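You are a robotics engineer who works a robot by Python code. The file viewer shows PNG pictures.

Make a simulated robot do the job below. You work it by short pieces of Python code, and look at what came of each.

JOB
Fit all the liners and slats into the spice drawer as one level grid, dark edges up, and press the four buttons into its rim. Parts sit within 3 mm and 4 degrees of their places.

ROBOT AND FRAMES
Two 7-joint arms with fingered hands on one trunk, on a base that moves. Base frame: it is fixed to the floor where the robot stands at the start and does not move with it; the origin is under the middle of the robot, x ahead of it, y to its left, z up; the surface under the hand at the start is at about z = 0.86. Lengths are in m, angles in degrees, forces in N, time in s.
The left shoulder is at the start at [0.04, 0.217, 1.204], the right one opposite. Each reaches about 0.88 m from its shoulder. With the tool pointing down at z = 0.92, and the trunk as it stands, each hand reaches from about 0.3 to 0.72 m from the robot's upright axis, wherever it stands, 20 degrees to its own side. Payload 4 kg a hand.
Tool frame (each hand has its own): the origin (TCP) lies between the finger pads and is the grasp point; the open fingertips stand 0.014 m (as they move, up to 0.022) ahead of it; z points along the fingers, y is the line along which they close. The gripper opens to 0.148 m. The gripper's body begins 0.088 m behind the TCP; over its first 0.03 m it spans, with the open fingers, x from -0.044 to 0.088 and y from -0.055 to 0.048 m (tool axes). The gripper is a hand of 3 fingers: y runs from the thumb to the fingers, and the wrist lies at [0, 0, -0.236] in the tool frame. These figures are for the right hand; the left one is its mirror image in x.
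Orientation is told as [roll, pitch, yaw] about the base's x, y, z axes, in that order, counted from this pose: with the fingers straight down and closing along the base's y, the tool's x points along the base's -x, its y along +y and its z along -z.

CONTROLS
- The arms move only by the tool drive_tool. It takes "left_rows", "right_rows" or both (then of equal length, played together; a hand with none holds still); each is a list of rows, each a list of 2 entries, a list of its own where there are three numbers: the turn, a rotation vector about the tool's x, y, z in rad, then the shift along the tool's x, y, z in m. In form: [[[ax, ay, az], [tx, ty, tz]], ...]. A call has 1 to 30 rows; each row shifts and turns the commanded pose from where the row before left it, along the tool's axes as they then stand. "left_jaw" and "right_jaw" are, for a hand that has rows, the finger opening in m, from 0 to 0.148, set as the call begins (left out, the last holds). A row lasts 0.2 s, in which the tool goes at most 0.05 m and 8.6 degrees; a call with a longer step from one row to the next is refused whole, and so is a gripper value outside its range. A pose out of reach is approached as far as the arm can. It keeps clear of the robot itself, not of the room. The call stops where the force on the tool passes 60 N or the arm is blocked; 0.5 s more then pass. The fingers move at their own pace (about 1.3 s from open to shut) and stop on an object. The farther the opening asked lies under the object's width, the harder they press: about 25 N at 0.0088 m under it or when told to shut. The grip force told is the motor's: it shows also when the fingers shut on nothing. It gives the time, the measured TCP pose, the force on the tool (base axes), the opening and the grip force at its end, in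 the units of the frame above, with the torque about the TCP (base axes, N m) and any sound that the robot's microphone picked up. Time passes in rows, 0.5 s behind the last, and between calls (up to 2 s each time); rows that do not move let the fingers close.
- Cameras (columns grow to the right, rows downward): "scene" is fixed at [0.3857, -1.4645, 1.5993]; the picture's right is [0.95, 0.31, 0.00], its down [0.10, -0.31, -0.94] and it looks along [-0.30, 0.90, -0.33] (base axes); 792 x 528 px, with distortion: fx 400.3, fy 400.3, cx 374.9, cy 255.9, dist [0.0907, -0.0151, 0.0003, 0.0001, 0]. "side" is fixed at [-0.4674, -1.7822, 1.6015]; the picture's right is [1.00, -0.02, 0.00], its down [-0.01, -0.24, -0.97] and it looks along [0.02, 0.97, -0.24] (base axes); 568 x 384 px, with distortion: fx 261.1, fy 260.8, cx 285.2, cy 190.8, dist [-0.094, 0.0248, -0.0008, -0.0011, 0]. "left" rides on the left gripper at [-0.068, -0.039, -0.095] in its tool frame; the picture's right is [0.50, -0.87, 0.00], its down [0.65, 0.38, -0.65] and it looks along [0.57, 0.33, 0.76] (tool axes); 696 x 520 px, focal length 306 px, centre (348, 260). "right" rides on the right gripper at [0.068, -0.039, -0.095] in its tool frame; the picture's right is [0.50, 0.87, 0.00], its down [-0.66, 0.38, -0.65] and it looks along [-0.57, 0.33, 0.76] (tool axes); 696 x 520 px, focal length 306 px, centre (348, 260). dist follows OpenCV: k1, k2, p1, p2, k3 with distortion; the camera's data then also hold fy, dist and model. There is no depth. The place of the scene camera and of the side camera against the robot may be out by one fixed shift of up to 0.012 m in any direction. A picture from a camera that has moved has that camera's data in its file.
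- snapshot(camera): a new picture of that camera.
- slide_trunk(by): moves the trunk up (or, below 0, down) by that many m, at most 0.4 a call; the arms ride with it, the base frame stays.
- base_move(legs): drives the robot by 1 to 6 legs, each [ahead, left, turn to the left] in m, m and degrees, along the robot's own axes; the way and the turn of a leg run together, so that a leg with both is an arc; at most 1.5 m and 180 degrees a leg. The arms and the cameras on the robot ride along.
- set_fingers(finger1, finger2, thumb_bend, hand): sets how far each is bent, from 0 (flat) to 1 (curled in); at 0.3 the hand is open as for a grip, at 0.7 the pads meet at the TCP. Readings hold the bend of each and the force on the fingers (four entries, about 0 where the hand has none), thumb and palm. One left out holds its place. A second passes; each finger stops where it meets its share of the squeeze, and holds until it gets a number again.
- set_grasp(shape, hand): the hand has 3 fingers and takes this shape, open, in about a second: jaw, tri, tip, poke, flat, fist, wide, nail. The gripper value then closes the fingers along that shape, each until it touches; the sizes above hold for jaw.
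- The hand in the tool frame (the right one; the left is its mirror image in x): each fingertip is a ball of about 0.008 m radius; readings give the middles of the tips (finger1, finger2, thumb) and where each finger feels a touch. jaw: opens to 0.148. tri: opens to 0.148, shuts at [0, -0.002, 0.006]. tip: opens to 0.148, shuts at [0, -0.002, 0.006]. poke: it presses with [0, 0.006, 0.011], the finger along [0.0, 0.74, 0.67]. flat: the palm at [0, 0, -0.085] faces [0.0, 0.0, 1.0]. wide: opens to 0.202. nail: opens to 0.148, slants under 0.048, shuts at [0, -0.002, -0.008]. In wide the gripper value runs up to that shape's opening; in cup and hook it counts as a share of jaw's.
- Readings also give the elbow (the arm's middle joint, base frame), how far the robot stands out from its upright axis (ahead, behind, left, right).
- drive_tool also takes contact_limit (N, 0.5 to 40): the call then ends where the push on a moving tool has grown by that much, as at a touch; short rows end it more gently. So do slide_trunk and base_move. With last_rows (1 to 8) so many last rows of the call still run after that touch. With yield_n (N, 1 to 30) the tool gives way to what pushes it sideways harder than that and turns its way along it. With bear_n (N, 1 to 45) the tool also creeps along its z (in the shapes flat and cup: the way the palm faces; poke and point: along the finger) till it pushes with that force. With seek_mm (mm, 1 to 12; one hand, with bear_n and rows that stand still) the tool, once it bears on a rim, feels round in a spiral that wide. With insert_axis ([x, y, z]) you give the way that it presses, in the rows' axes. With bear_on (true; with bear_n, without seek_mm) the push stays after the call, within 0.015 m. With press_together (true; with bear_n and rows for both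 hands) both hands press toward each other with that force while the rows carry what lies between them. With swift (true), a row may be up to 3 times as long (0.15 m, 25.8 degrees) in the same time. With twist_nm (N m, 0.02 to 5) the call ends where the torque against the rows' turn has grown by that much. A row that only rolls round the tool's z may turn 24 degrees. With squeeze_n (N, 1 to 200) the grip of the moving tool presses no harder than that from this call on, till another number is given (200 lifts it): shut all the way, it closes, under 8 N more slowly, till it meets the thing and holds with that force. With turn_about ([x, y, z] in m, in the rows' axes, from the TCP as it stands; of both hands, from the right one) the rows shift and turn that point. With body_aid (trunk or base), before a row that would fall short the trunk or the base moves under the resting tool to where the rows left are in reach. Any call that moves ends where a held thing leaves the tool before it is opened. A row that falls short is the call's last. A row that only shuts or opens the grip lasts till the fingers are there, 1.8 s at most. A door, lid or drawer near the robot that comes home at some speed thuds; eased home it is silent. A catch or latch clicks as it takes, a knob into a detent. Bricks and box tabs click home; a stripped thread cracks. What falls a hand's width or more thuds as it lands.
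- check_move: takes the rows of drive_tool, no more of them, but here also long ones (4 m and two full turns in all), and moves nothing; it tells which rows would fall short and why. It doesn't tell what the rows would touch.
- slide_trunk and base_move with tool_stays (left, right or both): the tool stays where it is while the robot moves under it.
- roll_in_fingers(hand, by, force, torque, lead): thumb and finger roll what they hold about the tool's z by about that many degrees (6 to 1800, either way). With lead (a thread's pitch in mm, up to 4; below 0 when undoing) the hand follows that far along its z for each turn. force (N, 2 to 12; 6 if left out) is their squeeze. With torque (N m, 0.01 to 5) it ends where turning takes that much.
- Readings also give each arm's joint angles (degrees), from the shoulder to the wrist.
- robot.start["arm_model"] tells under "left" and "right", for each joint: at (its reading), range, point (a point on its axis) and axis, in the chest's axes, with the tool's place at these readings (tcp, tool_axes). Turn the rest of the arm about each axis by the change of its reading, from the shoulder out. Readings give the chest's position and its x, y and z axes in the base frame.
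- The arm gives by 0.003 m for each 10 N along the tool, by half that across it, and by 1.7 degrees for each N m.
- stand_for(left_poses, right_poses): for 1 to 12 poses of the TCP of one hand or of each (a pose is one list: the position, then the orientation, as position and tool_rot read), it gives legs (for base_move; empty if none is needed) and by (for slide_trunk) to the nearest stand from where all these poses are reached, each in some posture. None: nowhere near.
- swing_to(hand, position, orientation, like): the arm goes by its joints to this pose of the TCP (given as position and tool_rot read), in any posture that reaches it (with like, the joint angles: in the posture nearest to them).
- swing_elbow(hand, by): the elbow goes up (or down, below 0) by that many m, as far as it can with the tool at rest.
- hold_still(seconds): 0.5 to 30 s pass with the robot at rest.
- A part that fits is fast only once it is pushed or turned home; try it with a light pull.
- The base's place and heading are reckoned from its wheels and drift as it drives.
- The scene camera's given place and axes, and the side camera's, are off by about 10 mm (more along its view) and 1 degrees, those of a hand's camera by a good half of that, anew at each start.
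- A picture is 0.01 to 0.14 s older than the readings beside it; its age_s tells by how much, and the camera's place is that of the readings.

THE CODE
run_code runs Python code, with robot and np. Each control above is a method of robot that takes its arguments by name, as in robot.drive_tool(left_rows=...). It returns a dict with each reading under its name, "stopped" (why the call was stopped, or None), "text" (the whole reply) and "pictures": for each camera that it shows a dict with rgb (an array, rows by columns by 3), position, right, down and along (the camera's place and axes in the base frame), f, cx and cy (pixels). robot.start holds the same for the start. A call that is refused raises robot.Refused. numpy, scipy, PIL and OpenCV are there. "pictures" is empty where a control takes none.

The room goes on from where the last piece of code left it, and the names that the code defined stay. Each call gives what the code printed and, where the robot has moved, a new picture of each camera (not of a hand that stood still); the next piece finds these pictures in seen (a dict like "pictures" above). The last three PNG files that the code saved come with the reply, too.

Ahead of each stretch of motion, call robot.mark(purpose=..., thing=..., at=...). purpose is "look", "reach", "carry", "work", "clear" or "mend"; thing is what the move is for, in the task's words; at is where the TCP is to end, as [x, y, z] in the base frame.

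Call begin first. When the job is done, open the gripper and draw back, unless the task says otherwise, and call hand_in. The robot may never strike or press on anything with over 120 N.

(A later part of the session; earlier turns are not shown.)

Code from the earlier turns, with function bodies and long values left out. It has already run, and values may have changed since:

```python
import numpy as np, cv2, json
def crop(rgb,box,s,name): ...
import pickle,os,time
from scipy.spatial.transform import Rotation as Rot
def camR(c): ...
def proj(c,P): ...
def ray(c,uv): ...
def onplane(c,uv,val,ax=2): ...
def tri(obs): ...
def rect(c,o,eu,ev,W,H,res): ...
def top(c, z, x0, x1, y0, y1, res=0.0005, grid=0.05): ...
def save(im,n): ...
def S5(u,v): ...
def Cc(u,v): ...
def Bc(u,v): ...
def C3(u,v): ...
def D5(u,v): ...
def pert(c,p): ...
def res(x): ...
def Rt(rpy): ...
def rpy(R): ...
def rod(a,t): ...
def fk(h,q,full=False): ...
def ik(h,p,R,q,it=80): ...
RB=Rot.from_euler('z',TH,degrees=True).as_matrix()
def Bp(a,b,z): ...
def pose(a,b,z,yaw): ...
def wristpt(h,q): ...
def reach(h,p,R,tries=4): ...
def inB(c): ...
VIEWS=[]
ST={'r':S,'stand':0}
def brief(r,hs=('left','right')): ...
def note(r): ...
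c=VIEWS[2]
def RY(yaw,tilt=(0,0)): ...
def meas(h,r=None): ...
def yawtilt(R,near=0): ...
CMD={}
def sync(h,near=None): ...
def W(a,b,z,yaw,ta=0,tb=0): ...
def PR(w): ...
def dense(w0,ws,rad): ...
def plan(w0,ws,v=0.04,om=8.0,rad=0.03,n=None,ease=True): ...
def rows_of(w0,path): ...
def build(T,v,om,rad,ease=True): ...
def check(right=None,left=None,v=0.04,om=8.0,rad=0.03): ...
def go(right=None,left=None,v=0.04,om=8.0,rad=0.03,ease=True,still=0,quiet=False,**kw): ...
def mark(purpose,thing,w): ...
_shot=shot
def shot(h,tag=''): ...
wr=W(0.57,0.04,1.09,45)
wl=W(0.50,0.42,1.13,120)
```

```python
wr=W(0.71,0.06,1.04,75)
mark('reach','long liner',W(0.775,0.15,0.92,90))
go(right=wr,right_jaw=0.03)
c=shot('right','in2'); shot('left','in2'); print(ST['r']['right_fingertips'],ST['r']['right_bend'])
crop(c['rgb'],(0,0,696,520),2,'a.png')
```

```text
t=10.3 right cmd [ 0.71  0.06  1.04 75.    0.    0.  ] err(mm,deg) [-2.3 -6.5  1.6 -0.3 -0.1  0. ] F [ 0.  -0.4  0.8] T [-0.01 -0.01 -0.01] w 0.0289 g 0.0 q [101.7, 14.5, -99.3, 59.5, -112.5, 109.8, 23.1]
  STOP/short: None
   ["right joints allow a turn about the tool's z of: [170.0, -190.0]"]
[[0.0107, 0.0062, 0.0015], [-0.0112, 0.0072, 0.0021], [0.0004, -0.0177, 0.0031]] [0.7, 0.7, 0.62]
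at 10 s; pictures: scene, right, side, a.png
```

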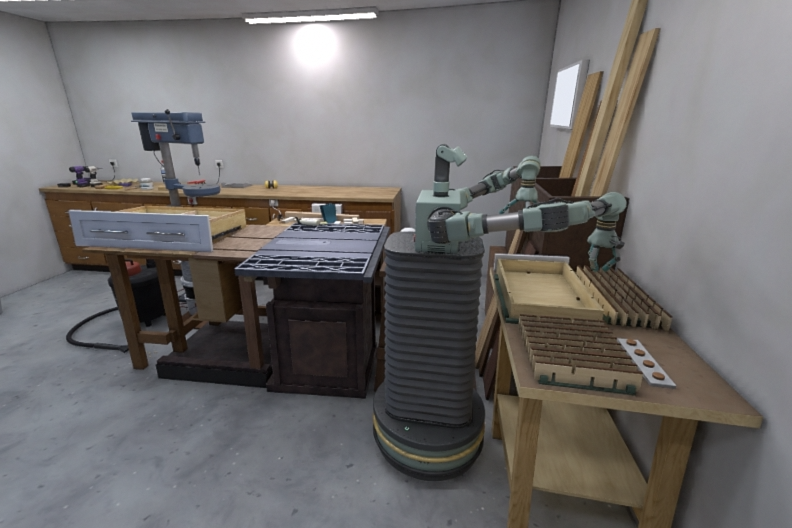

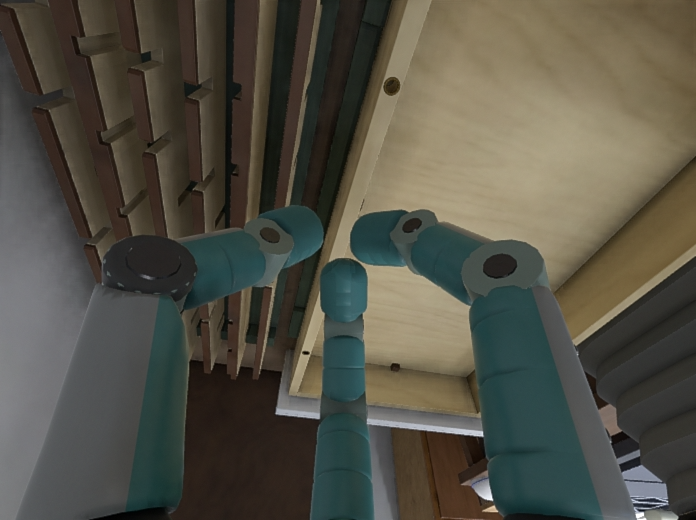

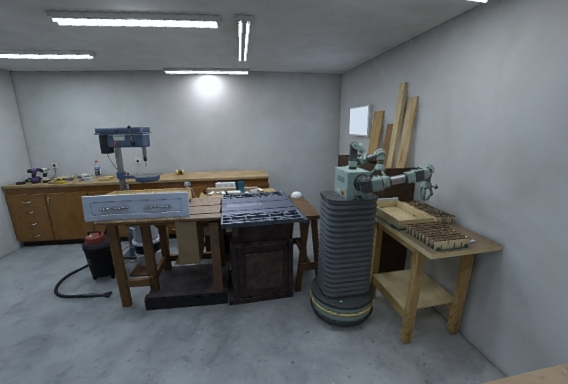

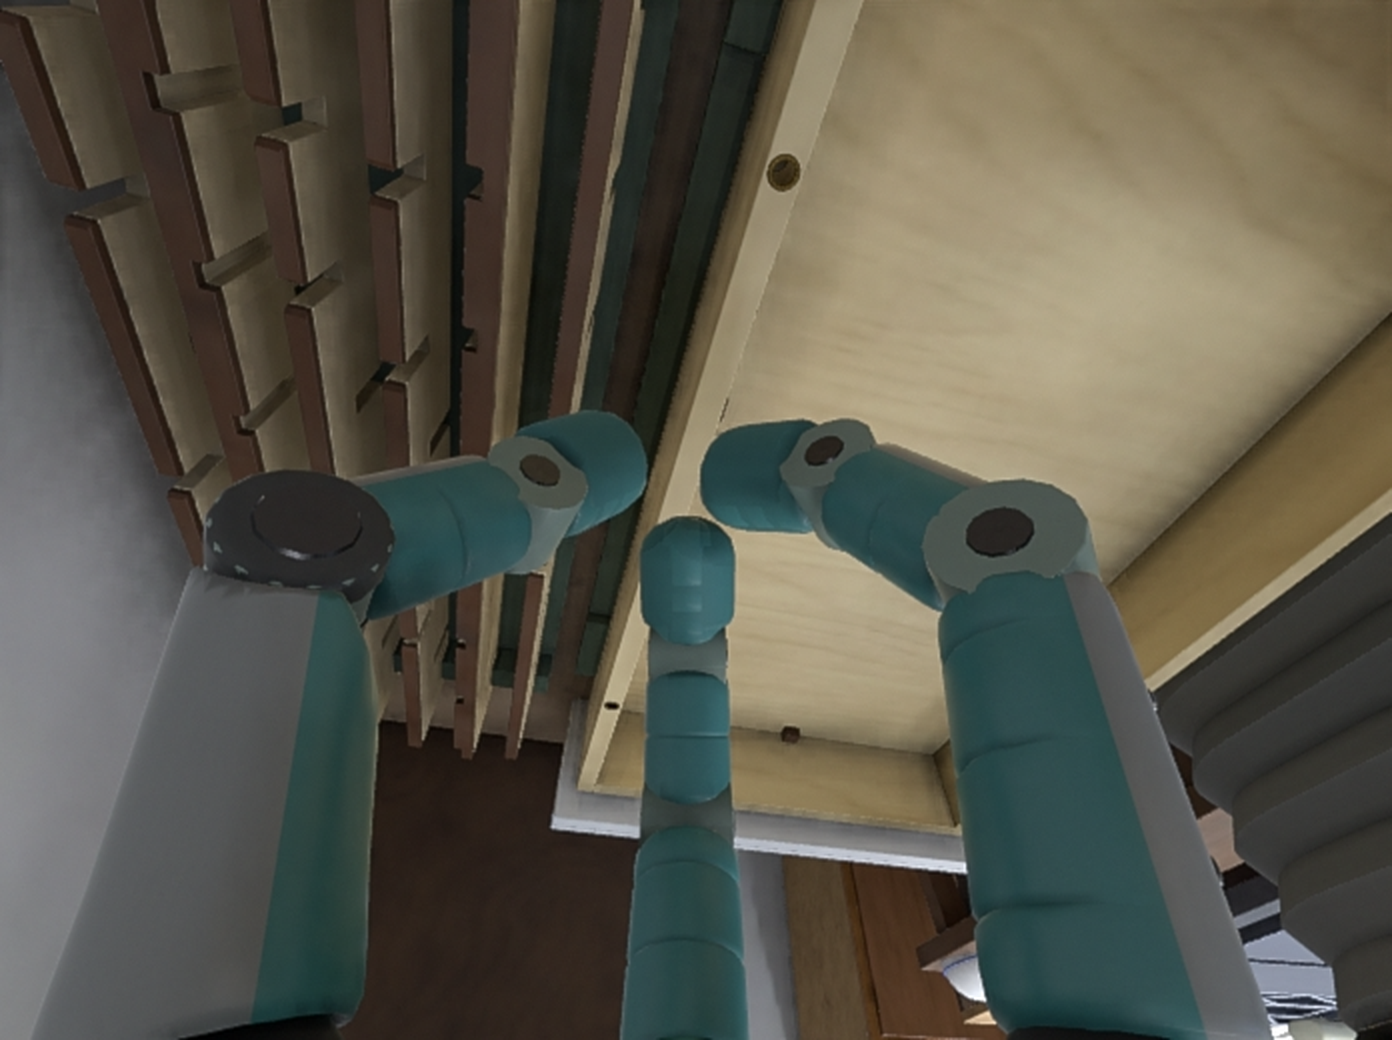

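```python
def toolcam(h='right'):
    s=1 if h=='right' else -1
    al=np.array([-0.5665*s,0.3265,0.757]); rt=np.array([0.5,0.866*s,0]); al/=np.linalg.norm(al); dn=np.cross(al,rt)
    return dict(position=np.array([0.068*s,-0.039,-0.095]),right=rt,down=dn,along=al,f=305.5,cx=348.,cy=260.)
tc=toolcam()
print(tc['down'])
for n,uv in [('PIP',(153,259)),('DIP',(270,235)),('PIP open',(60,256)),('DIP open',(92,161))]:
    print('thumb',n,[onplane(tc,np.array(uv,float),x,0) for x in (0.010,0.013)])
def on_f1(uv,off):
    n=np.array([0.5,-0.866,0]); d=ray(tc,np.array(uv,float)); t=(off-tc['position']@n)/(d@n); p=tc['position']+t*d
    return np.array([p@np.array([0.866,0.5,0]),p[2]])
for n,uv in [('PIP',(500,265)),('DIP',(412,225)),('PIP open',(619,257)),('DIP open',(587,161))]:
    print('f1',n,[on_f1(uv,x) for x in (0.010,0.013)])
ims=[]
for c in (VIEWS[4],VIEWS[6]):
    im=cv2.resize(c['rgb'],None,fx=2,fy=2,interpolation=cv2.INTER_CUBIC)
    for t in c['tips']:
        uv=proj(tc,t); rr=0.008/((t-tc['position'])@tc['along'])*305.5
        cv2.circle(im,tuple(int(x) for x in (uv*2+0.5)),int(rr*2),(255,255,0),1)
    ims.append(im)
save(ims[0],'a.png'); save(ims[1][300:750,150:1150],'b.png')
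crop(seen['scene']['rgb'],(570,190,650,290),10,'c.png')
```

```text
[-0.6554  0.3784 -0.6537]
thumb PIP [array([ 0.01  , -0.0539, -0.0452]), array([ 0.013 , -0.0532, -0.0477])]
thumb DIP [array([ 0.01  , -0.0322, -0.0216]), array([ 0.013 , -0.0326, -0.0254])]
thumb PIP open [array([ 0.01  , -0.0669, -0.0519]), array([ 0.013 , -0.0655, -0.0541])]
thumb DIP open [array([ 0.01  , -0.0782, -0.0223]), array([ 0.013 , -0.0761, -0.0261])]
f1 PIP [array([ 0.0462, -0.0428]), array([ 0.0459, -0.0455])]
f1 DIP [array([ 0.0295, -0.0143]), array([ 0.03  , -0.0185])]
f1 PIP open [array([ 0.065, -0.051]), array([ 0.0637, -0.0533])]
f1 DIP open [array([ 0.0761, -0.0199]), array([ 0.0742, -0.0238])]
at 10 s; pictures: a.png, b.png, c.png
```

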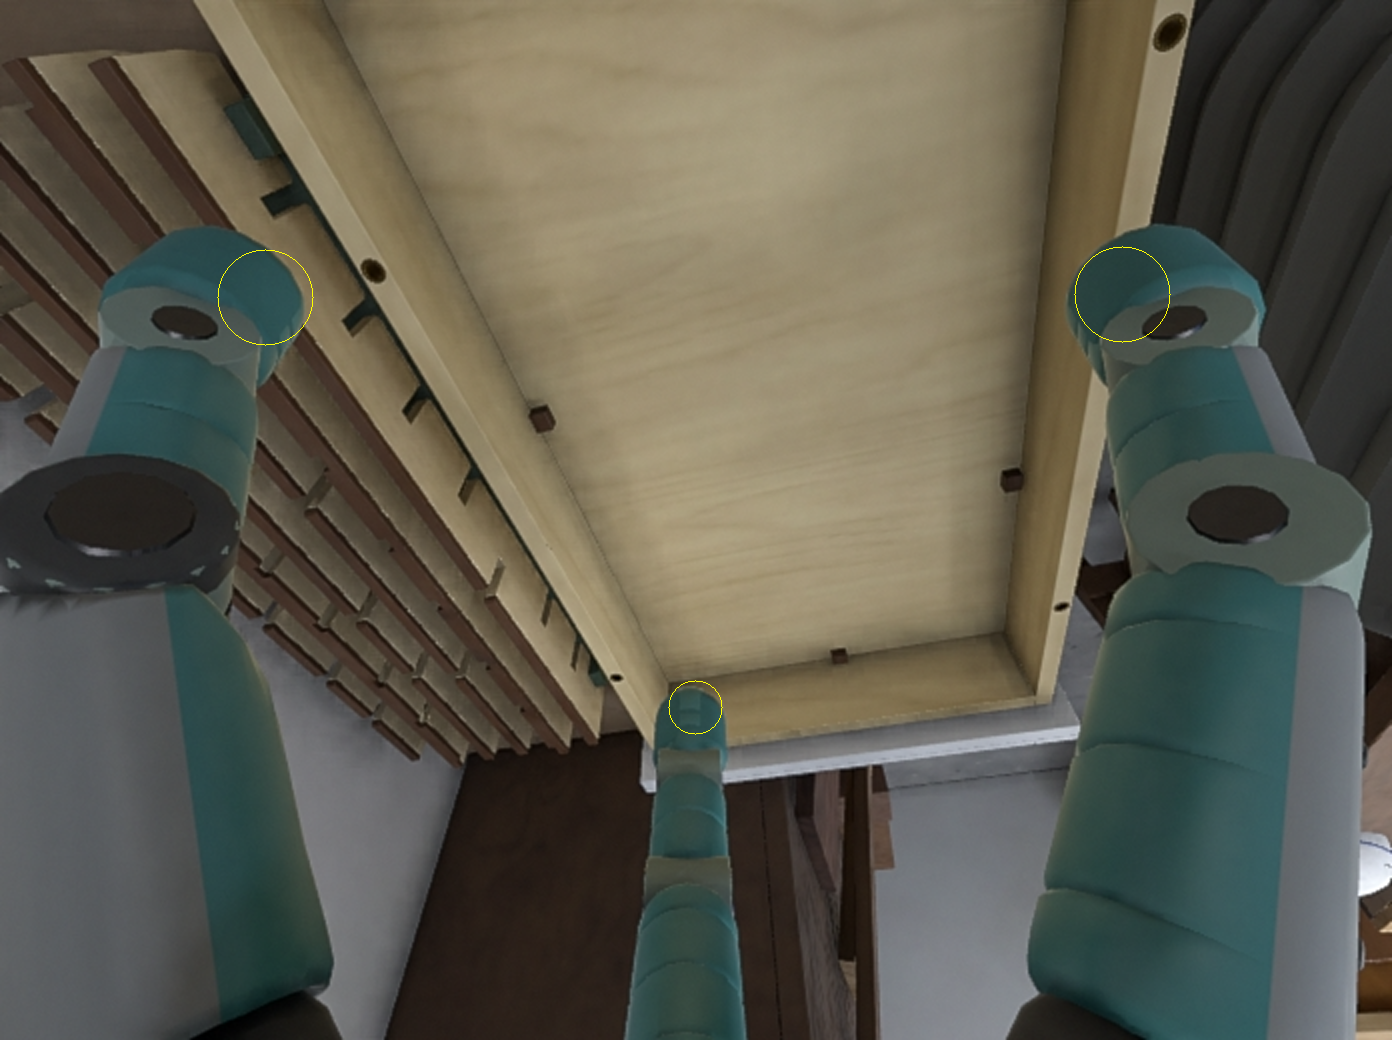

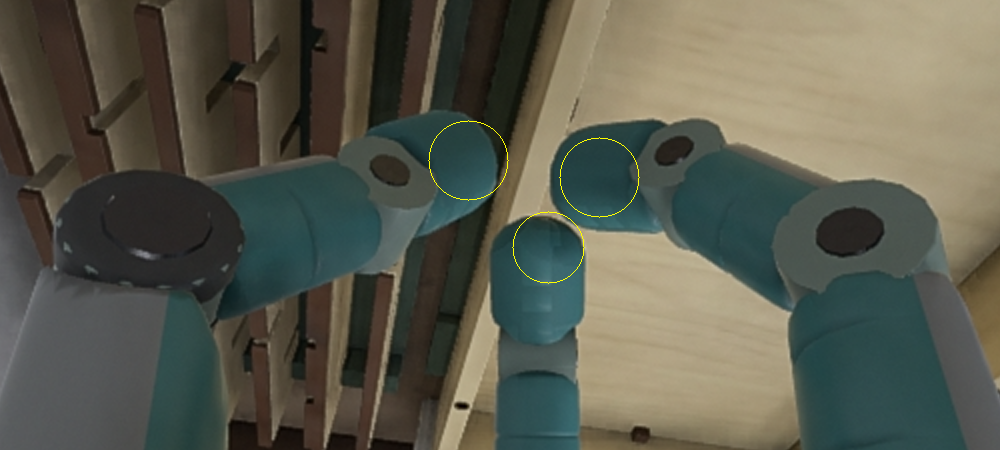

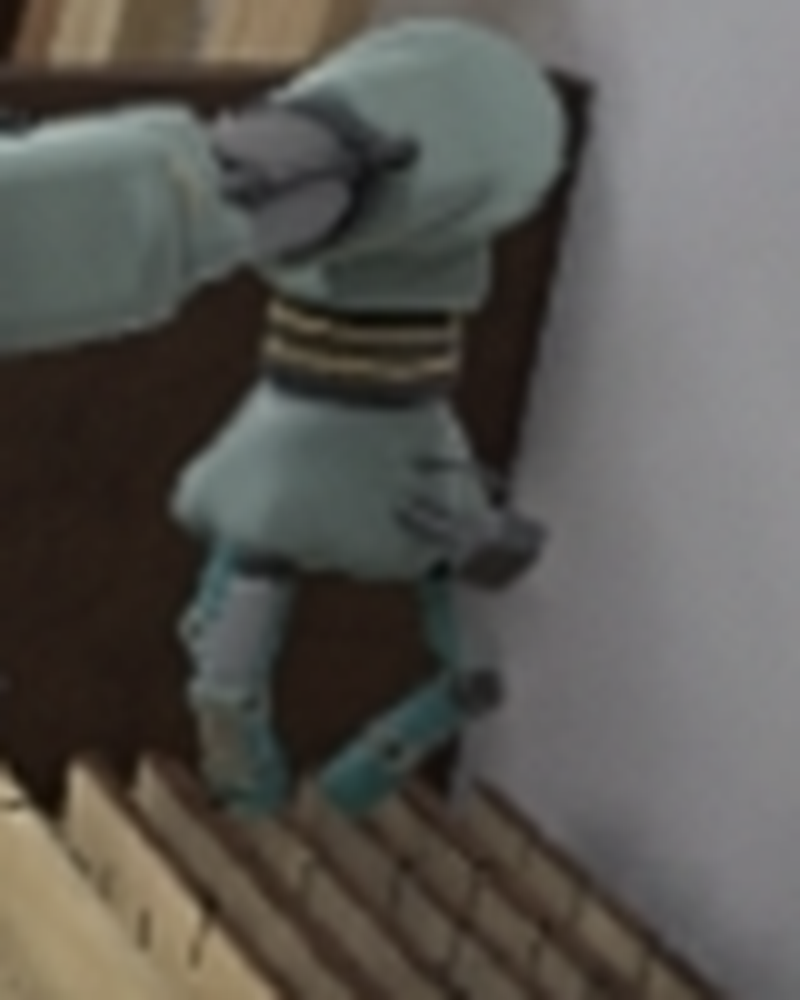

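```python
def zoom(c,box,s,name=None,g=1.0):
    im=c['rgb'][box[1]:box[3],box[0]:box[2]].astype(np.float32)/255
    im=cv2.resize(im,None,fx=s,fy=s,interpolation=cv2.INTER_CUBIC)
    im=(np.clip(im,0,1)**g*255).astype(np.uint8)
    if name: save(im,name)
    return im
zoom(VIEWS[6],(0,0,260,200),5,'a.png',0.6)
zoom(VIEWS[4],(0,0,240,220),5,'b.png',0.6)
zoom(VIEWS[5],(440,90,696,400),4,'c.png',0.8);
```

```text
at 10 s; pictures: a.png, b.png, c.png
```

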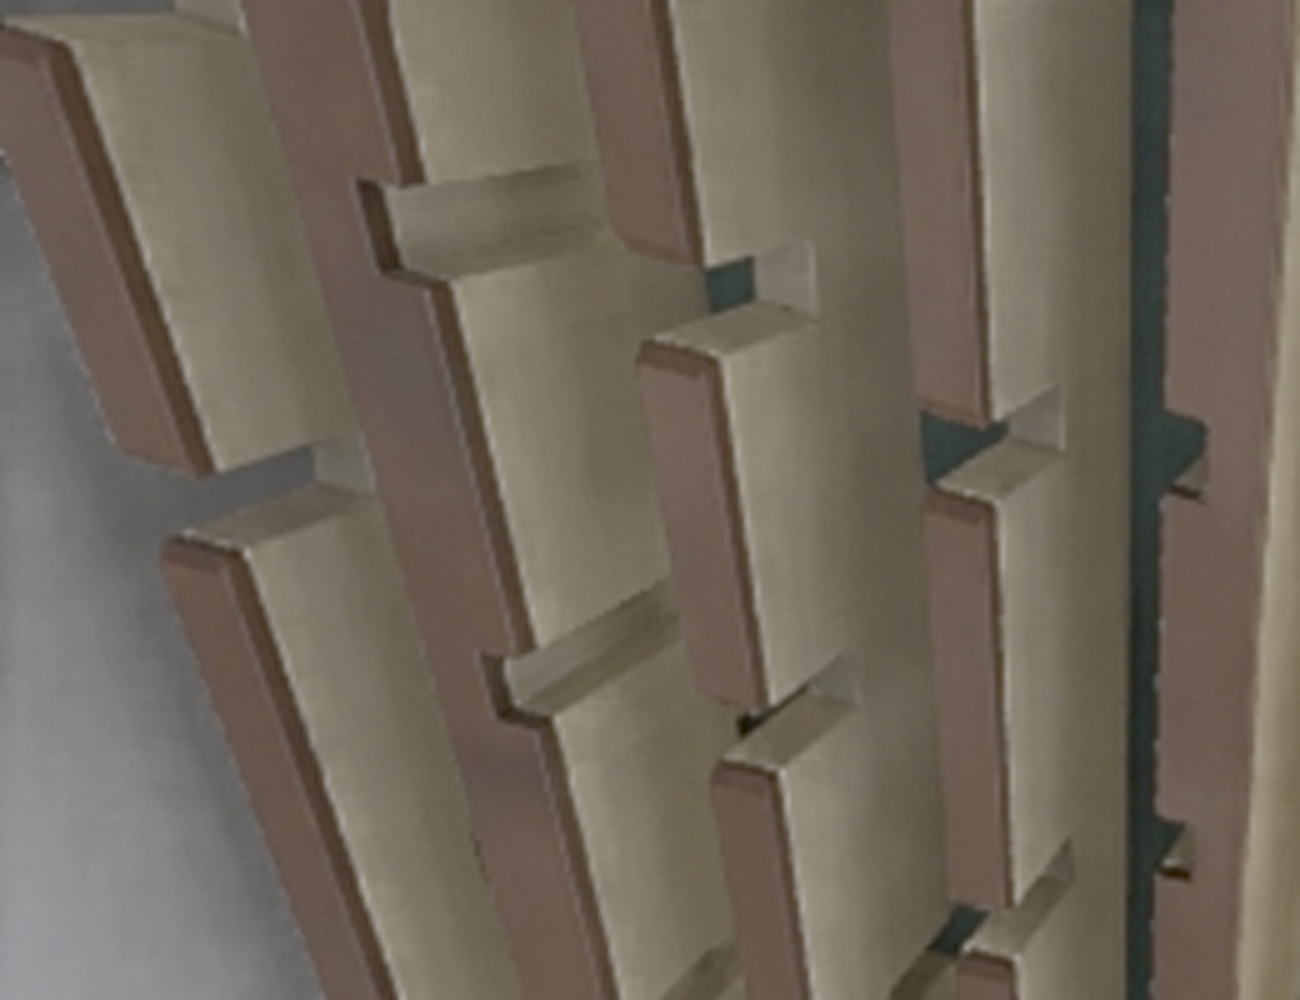

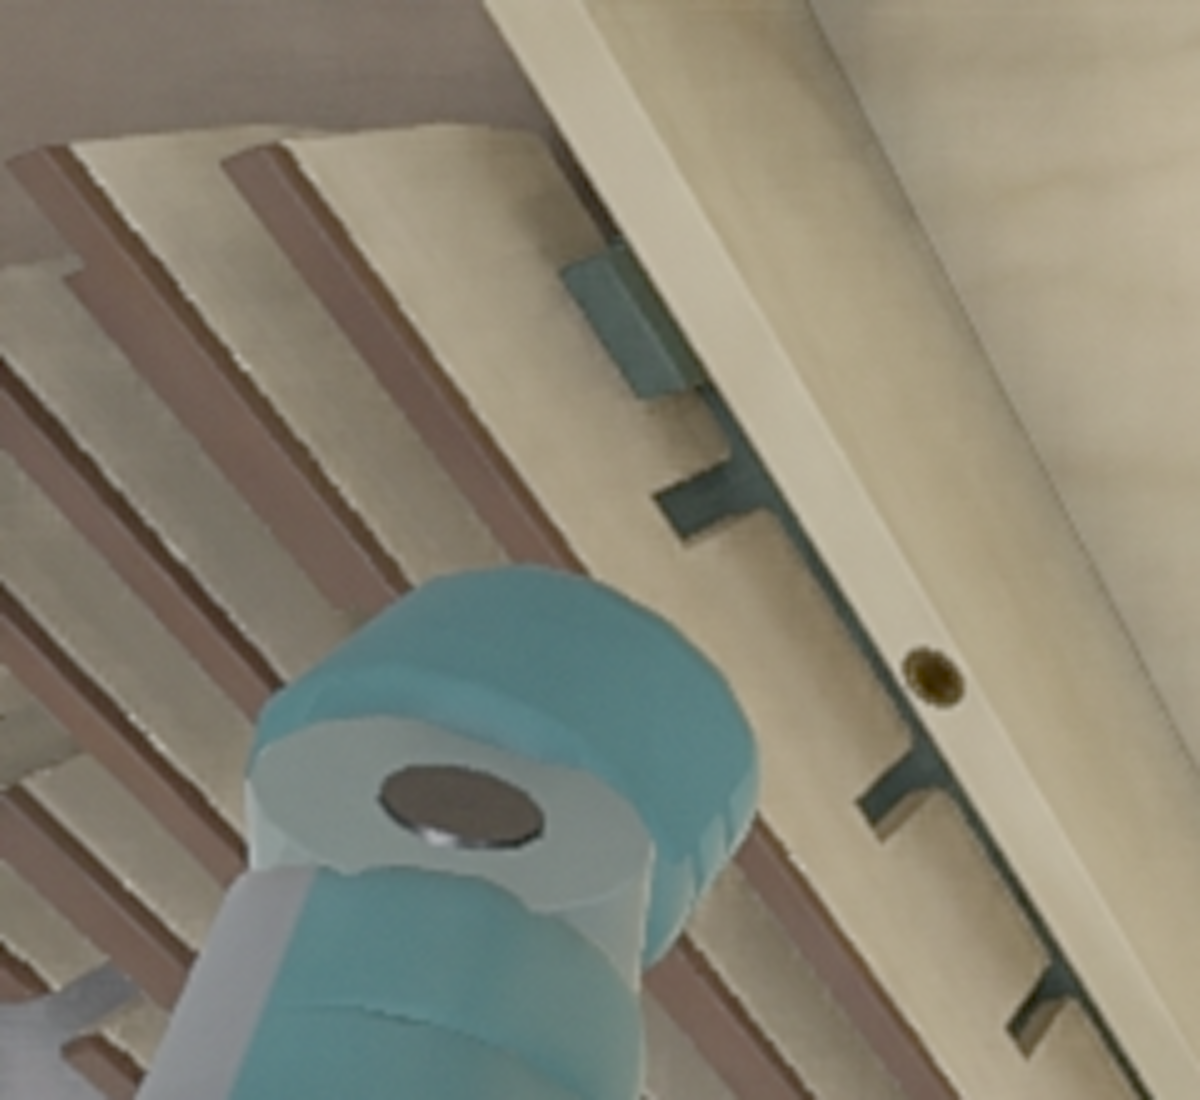

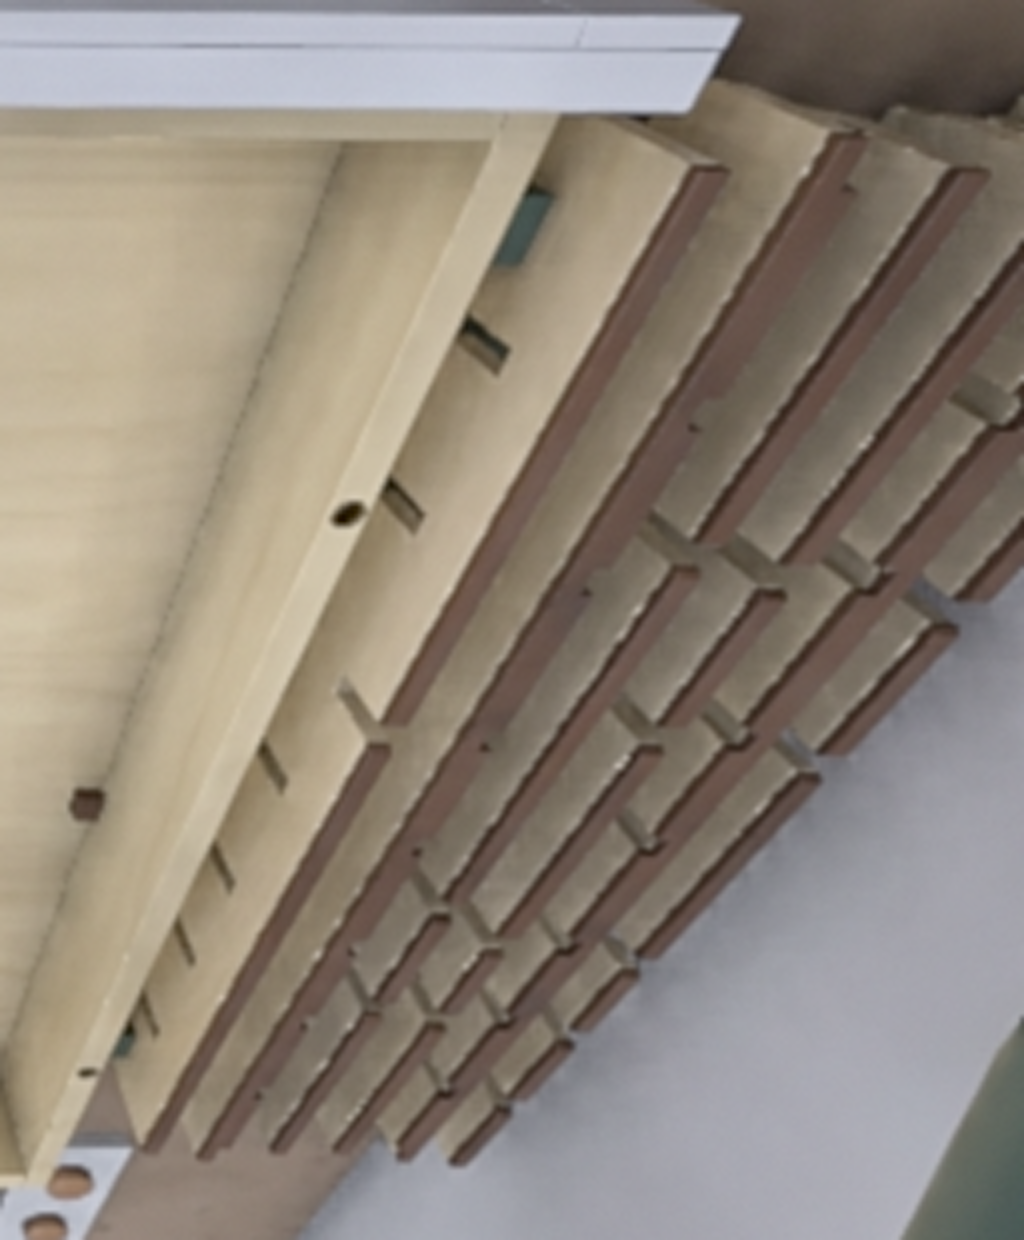

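```python
src=r'''
import numpy as np, cv2
from scipy.spatial.transform import Rotation as Rot
from scipy.ndimage import map_coordinates, gaussian_filter
import scipy.sparse as sp
from scipy.sparse.linalg import spsolve
class Tr(dict):
    rec=None
    def __getitem__(s,k):
        if s.rec is not None: s.rec.add(k)
        return dict.__getitem__(s,k)
X=Tr(); PRI={}
def par(k,v,s,force=False):
    if force or k not in X: X[k]=float(v); PRI[k]=(float(v),float(s))
def vec(k,n): return np.array([X[k+str(i)] for i in range(n)])
def parv(k,v,s,force=False):
    for i in range(len(v)): par(k+str(i),v[i],s[i] if np.ndim(s) else s,force)
def ex(w):
    t=np.sqrt(w[0]**2+w[1]**2+w[2]**2); K=np.array([[0,-w[2],w[1]],[w[2],0,-w[0]],[-w[1],w[0],0]])
    if t<1e-9: return np.eye(3)+K
    return np.eye(3)+np.sin(t)/t*K+(1-np.cos(t))/t**2*K@K
def Rz(t): return np.array([[np.cos(t),-np.sin(t),0],[np.sin(t),np.cos(t),0],[0,0,1.]])
DEG=np.pi/180; RB=Rz(8.5*DEG); R0=np.diag([-1.,1,-1]); CEN=np.array([0.55,0.155,0.92]); C0=np.array([0,0,0.92])
def nom(h):
    s=1 if h=='right' else -1
    al=np.array([-0.566*s,0.3268,0.757]); al/=np.linalg.norm(al); rt=np.array([0.5,0.8660*s,0]); rt-=al*(rt@al); rt/=np.linalg.norm(rt)
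    return np.array([0.0677*s,-0.0391,-0.095]),np.stack([rt,np.cross(al,rt),al],1)
NOM={h:nom(h) for h in ('left','right')}
V={}   # idx -> view
def addview(c,insts,link=None):
    h=c['hand']; R=np.stack([c['right'],c['down'],c['along']],1); u,_,vt=np.linalg.svd(R); R=RB.T@u@vt; p=c['position']@RB
    Rt=R@NOM[h][1].T; pt=p-Rt@NOM[h][0]
    c['Tc']=(pt,Rt); c['Tr']=(c['tcp']@RB,RB.T@Rot.from_euler('xyz',c['rot'],degrees=True).as_matrix()@R0)
    c['T0']=c['Tc']
    c['insts']=list(insts); c['link']=link; c['obs']={}; c.setdefault('pts',[])
    c['img']=gaussian_filter(c['rgb'].astype(np.float32),(0.5,0.5,0))
    i=c['idx']; V[i]=c
    parv('v%d.t'%i,[0,0,0],0.0008); parv('v%d.r'%i,[0,0,0],0.12*DEG)
    s=c['stand']
    parv('s%d.t'%s,[0,0,0],[0.02,0.02,0.001]); parv('s%d.r'%s,[0,0,0],[0.1*DEG,0.1*DEG,2*DEG])
    parv(h+'.t',[0,0,0],0.004); parv(h+'.r',[0,0,0],0.6*DEG); par(h+'.f',305.5,0.05)
def standT(s):
    R=ex(vec('s%d.r'%s,3)); return R,C0+vec('s%d.t'%s,3)-R@CEN
def tool(i):
    c=V[i]; p,R=c['T0']; Rs,ts=standT(c['stand'])
    return Rs@(p+vec('v%d.t'%i,3))+ts, Rs@ex(vec('v%d.r'%i,3))@R
def cam(i):
    p,R=tool(i); h=V[i]['hand']
    return p+R@(NOM[h][0]+vec(h+'.t',3)), R@ex(vec(h+'.r',3))@NOM[h][1], X[h+'.f']
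def camd(i):
    p,R,f=cam(i); return dict(position=p,right=R[:,0],down=R[:,1],along=R[:,2],f=f,cx=347.5,cy=259.5,rgb=V[i]['rgb'])
def pj(cm,P):
    q=(P-cm[0])@cm[1]; z=np.maximum(q[...,2:3],1e-3); return q[...,:2]/z*cm[2]+[347.5,259.5]
INST={}  # name -> dict(shape=fn, pose=fn(view))
def ipose(n,i):
    I=INST[n]
    if I['mode']=='world': return np.zeros(3),np.eye(3)
    t=vec(n+'.t',3); r=vec(n+'.r',3)
    if I['mode']=='free': return t,Rz(I['yaw']*DEG+r[2])@ex([r[0],r[1],0])
    c=V[i]; j=i if c['hand']==I['hand'] else c['link']
    p,R=tool(j); return p+R@t,R@I['R']@ex(r)
class G:
    def __init__(s): s.seg=[];s.cond=[];s.tag=[];s.box=[];s.pol=[]
    def e(s,p,q,cond=(),tag='',dark=None): s.seg.append((p,q)); s.cond.append(cond); s.tag.append(tag); s.pol.append(dark)
    def b(s,lo,hi): s.box.append((np.minimum(lo,hi),np.maximum(lo,hi)))
    def done(s): s.seg=np.array(s.seg,float); return s
def shape(n): return INST[n]['shape']()
def finger_caps(tips):
    out=[]
    for t in tips:
        r=np.hypot(t[0],t[1]); d=np.array([t[0],t[1],0])/max(r,1e-6)
        k=len(out)//3; d=[np.array([np.sign(t[0]+1e-9)*.866,.5,0]),np.array([np.sign(t[0]+1e-9)*.866,.5,0]),np.array([0,-1.,0])][k]; r=t@d
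        pr=np.interp(r,[0.008,0.018,0.082,0.11],[0.044,0.051,0.066,0.075]); pz=np.interp(r,[0.008,0.082,0.11],[-0.044,-0.052,-0.06])
        dr=np.interp(r,[0.008,0.018,0.082,0.11],[0.026,0.032,0.077,0.097]); dz=np.interp(r,[0.008,0.082,0.11],[-0.017,-0.022,-0.036])
        A=d*0.037+[0,0,-0.10]; B=d*pr+[0,0,pz]; C=d*dr+[0,0,dz]
        out+=[(A,B,0.0175),(B,C,0.0145),(C,t,0.0125)]
    return out
def caps_world(i):
    c=V[i]; p,R=tool(i); out=[(p+R@a,p+R@b,r) for a,b,r in finger_caps(c['tips'])]
    j=c['link']
    if j is not None and j in V:
        p,R=tool(j); s=1 if V[j]['hand']=='right' else -1
        L=finger_caps(V[j]['tips'])+[(np.array([0,0,-0.12]),np.array([0,0,-0.14]),0.062),(np.array([0,0,-0.14]),np.array([0,0,-0.26]),0.05),(np.array([0.068*s,-0.039,-0.105]),np.array([0.06*s,-0.035,-0.12]),0.028)]
        out+=[(p+R@a,p+R@b,r) for a,b,r in L]
    return out
def hidden(o,P,caps,boxes):
    D=P-o; L=np.linalg.norm(D,axis=1); d=D/L[:,None]; hid=np.zeros(len(P),bool)
    for a,b,r in caps:
        for t in np.linspace(0,1,max(2,int(np.linalg.norm(b-a)/r*3)+1)):
            q=a+(b-a)*t-o; s=np.clip(d@q,0,L); hid|=((d*s[:,None]-q)**2).sum(1)<r*r
    for p,R,lo,hi in boxes:
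        ol=(o-p)@R; dl=d@R; dl=np.where(np.abs(dl)<1e-9,1e-9,dl)
        t1=(lo+2e-4-ol)/dl; t2=(hi-2e-4-ol)/dl; tn=np.minimum(t1,t2).max(1); tf=np.maximum(t1,t2).min(1)
        hid|=(tn<tf)&(tn<L-3e-4)&(tf>0)
    return hid
def scene(i):
    out={}
    for n in V[i]['insts']:
        if INST[n]['mode']=='hand' and V[i]['hand']!=INST[n]['hand'] and V[i]['link'] is None: continue
        out[n]=(shape(n),)+ipose(n,i)
    return out
def samples(i,n,sc,cm,caps,boxes,step=4.0,margin=2.0):
    g,p,R=sc[n]; ol=(cm[0]-p)@R; SI=[];T=[];H=[]
    Wd=g.seg@R.T+p
    for k in range(len(g.seg)):
        m=g.seg[k].mean(0); v=ol-m; v/=np.linalg.norm(v)
        if not all((v@np.array(nn))>th for nn,th in g.cond[k]): continue
        tt=np.linspace(0,1,41); P=Wd[k,0]+tt[:,None]*(Wd[k,1]-Wd[k,0]); z=(P-cm[0])@cm[1][:,2]; uv=pj(cm,P)
        ok=(z>0.02)&(np.abs(uv[:,0]-348)<600)&(np.abs(uv[:,1]-260)<500)
        if ok.sum()<2: continue
        tt=tt[ok]; uv=uv[ok]; s=np.r_[0,np.cumsum(np.linalg.norm(np.diff(uv,axis=0),axis=1))]
        if s[-1]<3.0: continue
        m=max(1,int((s[-1]-2)/step)); hl=min(step/2,(s[-1]-2)/2)
        ss=1+(np.arange(m)+.5)/m*(s[-1]-2); T+=list(np.interp(ss,s,tt)); SI+=[k]*m; H+=[hl]*m
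    if not SI: return None
    SI=np.array(SI);T=np.array(T);H=np.array(H); dv=Wd[SI,1]-Wd[SI,0]; P=Wd[SI,0]+T[:,None]*dv
    uv=pj(cm,P); tg=pj(cm,P+dv/np.linalg.norm(dv,axis=1,keepdims=True)*1e-4)-uv; tg/=np.linalg.norm(tg,axis=1,keepdims=True)+1e-12
    nr=np.stack([-tg[:,1],tg[:,0]],1)
    ok=(uv[:,0]>5)&(uv[:,0]<690)&(uv[:,1]>5)&(uv[:,1]<514)
    ok&=~hidden(cm[0],P,caps,boxes)
    # keep clear of other bodies' outlines
    ob=[b for b,o in zip(boxes,sc['_own']) if o!=n]
    dist=np.linalg.norm(P-cm[0],axis=1); n3=nr@cm[1][:,:2].T*(dist/cm[2]*margin)[:,None]; Pn=cm[0]+(P-cm[0])*(1-0.008/dist)[:,None]
    ok&=~hidden(cm[0],Pn+n3,[],ob)&~hidden(cm[0],Pn-n3,[],ob)
    pol=np.zeros(len(SI))
    for j,k in enumerate(SI):
        if g.pol[k] is not None: pol[j]=np.sign((pj(cm,P[j]+R@np.array(g.pol[k])*1e-4)-uv[j])@nr[j])
    return SI[ok],T[ok],uv[ok],tg[ok],nr[ok],H[ok],pol[ok]
def prep(i):
    sc=scene(i); boxes=[];own=[]
    for n,(g,p,R) in sc.items():
        for lo,hi in g.box: boxes.append((p,R,lo,hi)); own.append(n)
    sc['_own']=own; return sc,cam(i),caps_world(i),boxes
def measure(i,rng=2.5,only=None,thr=2.0,tags=None):
    c=V[i]; sc,cm,caps,boxes=prep(i)
    for n in [k for k in sc if k!='_own']:
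        if only is not None and n not in only: continue
        c['obs'].pop(n,None)
        if n in c.get('skip',()): continue
        S=samples(i,n,sc,cm,caps,boxes)
        if S is None or len(S[0])==0: continue
        SI,T,uv,tg,nr,H,pol=S; ds=0.25; off=np.arange(-rng-1.5,rng+1.51,ds)
        Q=uv[:,None,None]+off[None,:,None,None]*nr[:,None,None]+np.linspace(-1,1,5)[None,None,:,None]*(tg*H[:,None])[:,None,None]
        pr=np.stack([map_coordinates(c['img'][...,k],[Q[...,1],Q[...,0]],order=1,mode='nearest').mean(2) for k in range(3)],-1)
        gr=(pr[:,4:]-pr[:,:-4]); o2=off[2:-2]; mag=np.linalg.norm(gr,axis=2)/np.sqrt(3)
        sg=-gr.sum(2)*pol[:,None]; mag=np.where(sg<0,0,mag)
        pk=(mag[:,1:-1]>=mag[:,:-2])&(mag[:,1:-1]>mag[:,2:])&(np.abs(o2[1:-1])<=rng)
        scv=np.where(pk,mag[:,1:-1]*np.exp(-0.5*(o2[1:-1]/(0.7*rng))**2),0); j=scv.argmax(1)+1; ar=np.arange(len(j))
        m0=mag[ar,j]; ok=(scv.max(1)>0)&(m0>thr)
        if tags is not None: ok&=np.array([sc[n][0].tag[k] in tags for k in SI])
        w=np.stack([np.maximum(mag[ar,np.clip(j+d,0,len(o2)-1)]-0.6*m0,0) for d in range(-3,4)],1)
        d=o2[j]+(w*np.arange(-3,4)).sum(1)/(w.sum(1)+1e-9)*ds
        sig=np.sqrt(0.3**2+(2.0/np.maximum(m0,0.1))**2)
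        cnt=np.bincount(SI[ok],minlength=len(sc[n][0].seg))[SI]; sig=sig*np.sqrt(1+cnt/12.0)
        if ok.any(): c['obs'][n]=(SI[ok],T[ok],(uv+nr*d[:,None])[ok],nr[ok],sig[ok])
def blockres(i,n,gc=None):
    c=V[i]; cm=cam(i)
    if n=='_pts': return np.concatenate([(pj(cm,np.array(f(i),float))-uv)/s for f,uv,s in c['pts']])
    SI,T,uv,nr,sig=c['obs'][n]; g=gc if gc is not None else shape(n); p,R=ipose(n,i)
    P=(g.seg[SI,0]*(1-T[:,None])+g.seg[SI,1]*T[:,None])@R.T+p
    return ((pj(cm,P)-uv)*nr).sum(1)/sig
EXTRA=[]
def solve(views,free,it=4,pts=True,edges=True,cov=None,verbose=True,cs=0.45):
    blocks=[]
    for i in views:
        if edges: blocks+=[(i,n) for n in V[i]['obs']]
        if pts and V[i]['pts']: blocks.append((i,'_pts'))
    sdep={}
    for n in set(b[1] for b in blocks if b[1]!='_pts'):
        X.rec=set(); shape(n); sdep[n]=X.rec; X.rec=None
    gs={n:shape(n) for n in sdep}; dep=[]
    for i,n in blocks:
        X.rec=set(); blockres(i,n,gs.get(n)); dep.append(X.rec|sdep.get(n,set())); X.rec=None
    exs=[]
    for f in EXTRA:
        X.rec=set(); f(); exs.append((f,X.rec)); X.rec=None
    keys=sorted(k for k in set().union(*dep) if free(k)); ks=set(keys); exs=[e for e in exs if e[1]&ks]
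    for _ in range(it):
        gs={n:shape(n) for n in sdep}
        r=[blockres(i,n,gs.get(n)) for i,n in blocks]; Wt=[]
        for (i,n),rr in zip(blocks,r):
            Wt.append(1/np.sqrt(1+(rr/3)**2) if n=='_pts' else 1/np.sqrt(1+(rr*V[i]['obs'][n][4]/cs)**2))
        r+=[np.atleast_1d(f()) for f,_ in exs]; Wt+=[np.ones(len(x)) for x in r[len(blocks):]]
        o=np.r_[0,np.cumsum([len(x) for x in r])]; I=[];J=[];D=[]
        for j,k in enumerate(keys):
            x0=X[k]; h=1e-5; X[k]=x0+h; g2={n:(shape(n) if k in sdep[n] else gs[n]) for n in sdep}
            for bi,(i,n) in enumerate(blocks):
                if k in dep[bi]:
                    d=(blockres(i,n,g2.get(n))-r[bi])/h*Wt[bi]; I.append(np.arange(o[bi],o[bi+1])); J.append(np.full(len(d),j)); D.append(d)
            for e,(f,dp) in enumerate(exs):
                if k in dp:
                    bi=len(blocks)+e; d=(np.atleast_1d(f())-r[bi])/h; I.append(np.arange(o[bi],o[bi+1])); J.append(np.full(len(d),j)); D.append(d)
            X[k]=x0
        Jm=sp.csr_matrix((np.concatenate(D),(np.concatenate(I),np.concatenate(J))),shape=(o[-1],len(keys)))
        rv=np.concatenate([a*b for a,b in zip(r,Wt)]); sg=np.array([PRI[k][1] for k in keys]); d0=np.array([X[k]-PRI[k][0] for k in keys])
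        A=(Jm.T@Jm).toarray()+np.diag(1/sg**2); dx=-np.linalg.solve(A,Jm.T@rv+d0/sg**2)
        for k,d in zip(keys,dx): X[k]=X[k]+d
    C=np.linalg.inv(A); SD.update({k:np.sqrt(C[j,j]) for j,k in enumerate(keys)}); LAST.update(keys=keys,C=C)
    if verbose:
        for i in views:
            e=[blockres(i,n)*V[i]['obs'][n][4] for n in V[i]['obs']] if edges else []
            e=np.concatenate(e) if e else np.zeros(1)
            print('view',i,V[i]['hand'],'n',len(e),'med %.2f'%np.median(np.abs(e)),'>1px %.2f'%np.mean(np.abs(e)>1),'dt',(vec('v%d.t'%i,3)*1e3).round(1),'dr',(vec('v%d.r'%i,3)/DEG).round(2),('pts %.2f'%np.abs(blockres(i,'_pts')).max() if pts and V[i]['pts'] else ''))
SD={};LAST={}
def overlay(i,box=(0,0,696,520),s=2,g=0.75,only=None,dots=True):
    c=V[i]; im=c['rgb'][box[1]:box[3],box[0]:box[2]].astype(np.float32)/255
    im=(np.clip(cv2.resize(im,None,fx=s,fy=s,interpolation=cv2.INTER_CUBIC),0,1)**g*255).astype(np.uint8).copy()
    sc,cm,caps,boxes=prep(i); f=lambda uv: tuple(int(round(x*16)) for x in (uv-box[:2]+0.5)*s-0.5)
    for n in sc:
        if n=='_own' or (only and n not in only): continue
        S=samples(i,n,sc,cm,caps,boxes)
        if S is None: continue
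        for uv,tg,h in zip(S[2],S[3],S[5]): cv2.line(im,f(uv-tg*h*.55),f(uv+tg*h*.55),(255,0,0),1,cv2.LINE_AA,4)
        if dots and n in c['obs']:
            e=blockres(i,n)*c['obs'][n][4]
            for uv,x in zip(c['obs'][n][2],e):
                if abs(x)>0.7: cv2.circle(im,f(uv),24,(0,80,255),-1,cv2.LINE_AA,4)
    return im
'''
open('vis.py','w').write(src)
import importlib,sys; sys.path.insert(0,'.'); import vis; importlib.reload(vis)
from vis import X,PRI,par,parv,vec,V,INST,G,addview,solve,measure,overlay,camd,tool,DEG,SD,ex,Rz,EXTRA,ipose,standT
for k,v,s in [('Wa',.141,.005),('Wb',.24,.008),('tw',.012,.002),('zf',.872,.006),('zr',.935,.008),('hb0',-.145,.01),('hb1',.145,.01),('hr',.004,.001),('kn',.085,.02),('kf',-.04,.02),('kr',.05,.02),('kl',-.015,.02),('kw',.010,.002),('kd',.009,.002),('kh',.008,.003),('fz',.955,.01),('fa',.165,.01),('ft',.02,.005),('fb',.012,.002)]: par(k,v,s)
def hole(sa,j): return [sa*(X['Wa']+X['tw']/2),X['hb%d'%j],X['zr']]
def keyc(k,dz=0):
    z=X['zf']+X['kh']*(1-dz); d=X['kd']/2
    return {'n':lambda:[-X['Wa']+d,X['kn'],z],'f':lambda:[X['Wa']-d,X['kf'],z],'r':lambda:[X['kr'],-X['Wb']+d,z],'l':lambda:[X['kl'],X['Wb']-d,z]}[k]()
def cor(sa,sb,z='zr',o=0): return [sa*(X['Wa']+o*X['tw']),sb*(X['Wb']+o*X['tw']),X[z]]
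H_=lambda sa,j:(lambda i:hole(sa,j)); K_=lambda k:(lambda i:keyc(k,0.4)); C_=lambda *a:(lambda i:cor(*a))
def sc_(o,s): return lambda u,v: np.array([o[0]+(u+.5)/s-.5,o[1]+(v+.5)/s-.5])
q0=Cc;q1=sc_((0,0),3);q2=sc_((150,0),3);q3=sc_((0,0),1);q4=sc_((0,0),2)
PT={0:[(H_(-1,0),q0(642,279)),(H_(1,0),q0(320,726)),(H_(1,1),q0(755,832)),(C_(-1,-1,'zr',1),q0(400,168)),(C_(1,-1,'zr',1),q0(133,688)),(C_(1,-1),q0(163,679)),(K_('f'),q0(490,677)),(C_(1,1,'zf'),q0(852,775)),(C_(1,1),q0(893,858))],
1:[(H_(-1,1),q1(634,507)),(K_('n'),q1(740,343)),(C_(-1,1),q1(493,622))],
2:[(H_(-1,0),q2(576,61)),(H_(1,0),q2(286,729)),(H_(1,1),q2(768,921)),(C_(1,-1,'zr',1),q2(58,648)),(C_(1,-1),q2(93,638)),(C_(1,-1,'zf'),q2(142,577)),(C_(1,1,'zf'),q2(886,892)),(C_(1,1),q2(905,966)),(K_('r'),q2(197,413)),(K_('f'),q2(510,729)),(K_('l'),q2(1051,742))],
3:[(H_(-1,1),q3(390,104)),(K_('n'),q3(429,50)),(K_('l'),q3(249,16)),(C_(-1,1),q3(312,143))],
4:[(H_(-1,0),q4(1170,32)),(H_(1,0),q4(373,271)),(H_(1,1),q4(616,678)),(H_(-1,1),q4(1062,606)),(K_('f'),q4(541,419)),(K_('l'),q4(839,656)),(K_('n'),q4(1012,480)),(C_(-1,1,'zf'),q4(1002,632)),(C_(-1,1),q4(1037,695))],
5:[(H_(-1,1),q3(266,217)),(H_(1,1),q3(527,218)),(H_(-1,0),q3(292,357)),(H_(1,0),q3(461,358)),(K_('n'),q3(290,232)),(K_('f'),q3(462,291)),(K_('r'),q3(394,356))],
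6:[(H_(1,0),q4(783,172)),(H_(1,1),q4(611,706)),(K_('l'),q4(790,734)),(C_(-1,1,'zf'),q4(933,752)),(C_(1,1),q4(598,785))]}
for i in range(7):
    VIEWS[i]['pts']=[(f,uv,0.8) for f,uv in PT[i]]; addview(VIEWS[i],[],link=(i^1 if i<6 else None))
solve(range(7),lambda k:True,it=6,edges=False)
def show(*pre):
    print('  '.join('%s=%.2f(%.2f)'%(k,X[k]/(DEG if '.r' in k else 1e-3),SD.get(k,0)/(DEG if '.r' in k else 1e-3)) for k in X if any(k.startswith(p) for p in pre)))
show('W','t','z','h','k'); show('s'); show('right','left')
```

```text
view 0 right n 1 med 0.00 >1px 0.00 dt [0.3 0.1 0.1] dr [-0.   -0.05 -0.03] pts 0.65
view 1 left n 1 med 0.00 >1px 0.00 dt [-0.3 -0.1 -0.1] dr [-0.02  0.04 -0.  ] pts 0.69
view 2 right n 1 med 0.00 >1px 0.00 dt [-0.1 -0.4  0.5] dr [-0.03 -0.04 -0.01] pts 1.34
view 3 left n 1 med 0.00 >1px 0.00 dt [0.3 0.6 0.1] dr [ 0.05 -0.03 -0.05] pts 1.53
view 4 right n 1 med 0.00 >1px 0.00 dt [-0.4 -0.4 -0.2] dr [-0.03  0.03  0.06] pts 1.14
view 5 left n 1 med 0.00 >1px 0.00 dt [ 0.2 -0.2 -0.1] dr [ 0.01 -0.01  0.08] pts 2.09
view 6 right n 1 med 0.00 >1px 0.00 dt [-0.1  0.4 -0.4] dr [-0.04  0.03 -0.02] pts 0.96
Wa=139.09(0.69)  Wb=238.45(1.13)  tw=13.31(0.61)  zf=876.19(2.95)  zr=936.07(2.75)  hb0=-147.82(0.85)  hb1=139.88(0.85)  hr=4.00(0.00)  kn=78.81(0.85)  kf=-38.32(0.85)  kr=44.01(1.08)  kl=-8.59(0.69)  kw=10.00(0.00)  kd=10.53(0.89)  kh=6.85(1.55)
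s0.t0=4.39(1.27)  s0.t1=-6.02(1.46)  s0.t2=0.08(0.91)  s0.r0=-0.03(0.09)  s0.r1=-0.00(0.10)  s0.r2=-0.14(0.28)  s1.t0=2.64(1.04)  s1.t1=-2.43(1.13)  s1.t2=-0.21(0.89)  s1.r0=-0.03(0.09)  s1.r1=0.04(0.09)  s1.r2=0.23(0.27)
right.t0=0.09(1.96)  right.t1=-0.05(1.89)  right.t2=-0.36(2.60)  right.r0=-0.02(0.14)  right.r1=-0.01(0.17)  right.r2=-0.08(0.27)  right.f=305499.62(49.97)  left.t0=5.13(1.55)  left.t1=8.14(1.87)  left.t2=2.47(2.69)  left.r0=-0.57(0.25)  left.r1=0.46(0.22)  left.r2=-0.40(0.27)  left.f=305501.71(49.99)
at 10 s; pictures: none, as the robot has not moved
```

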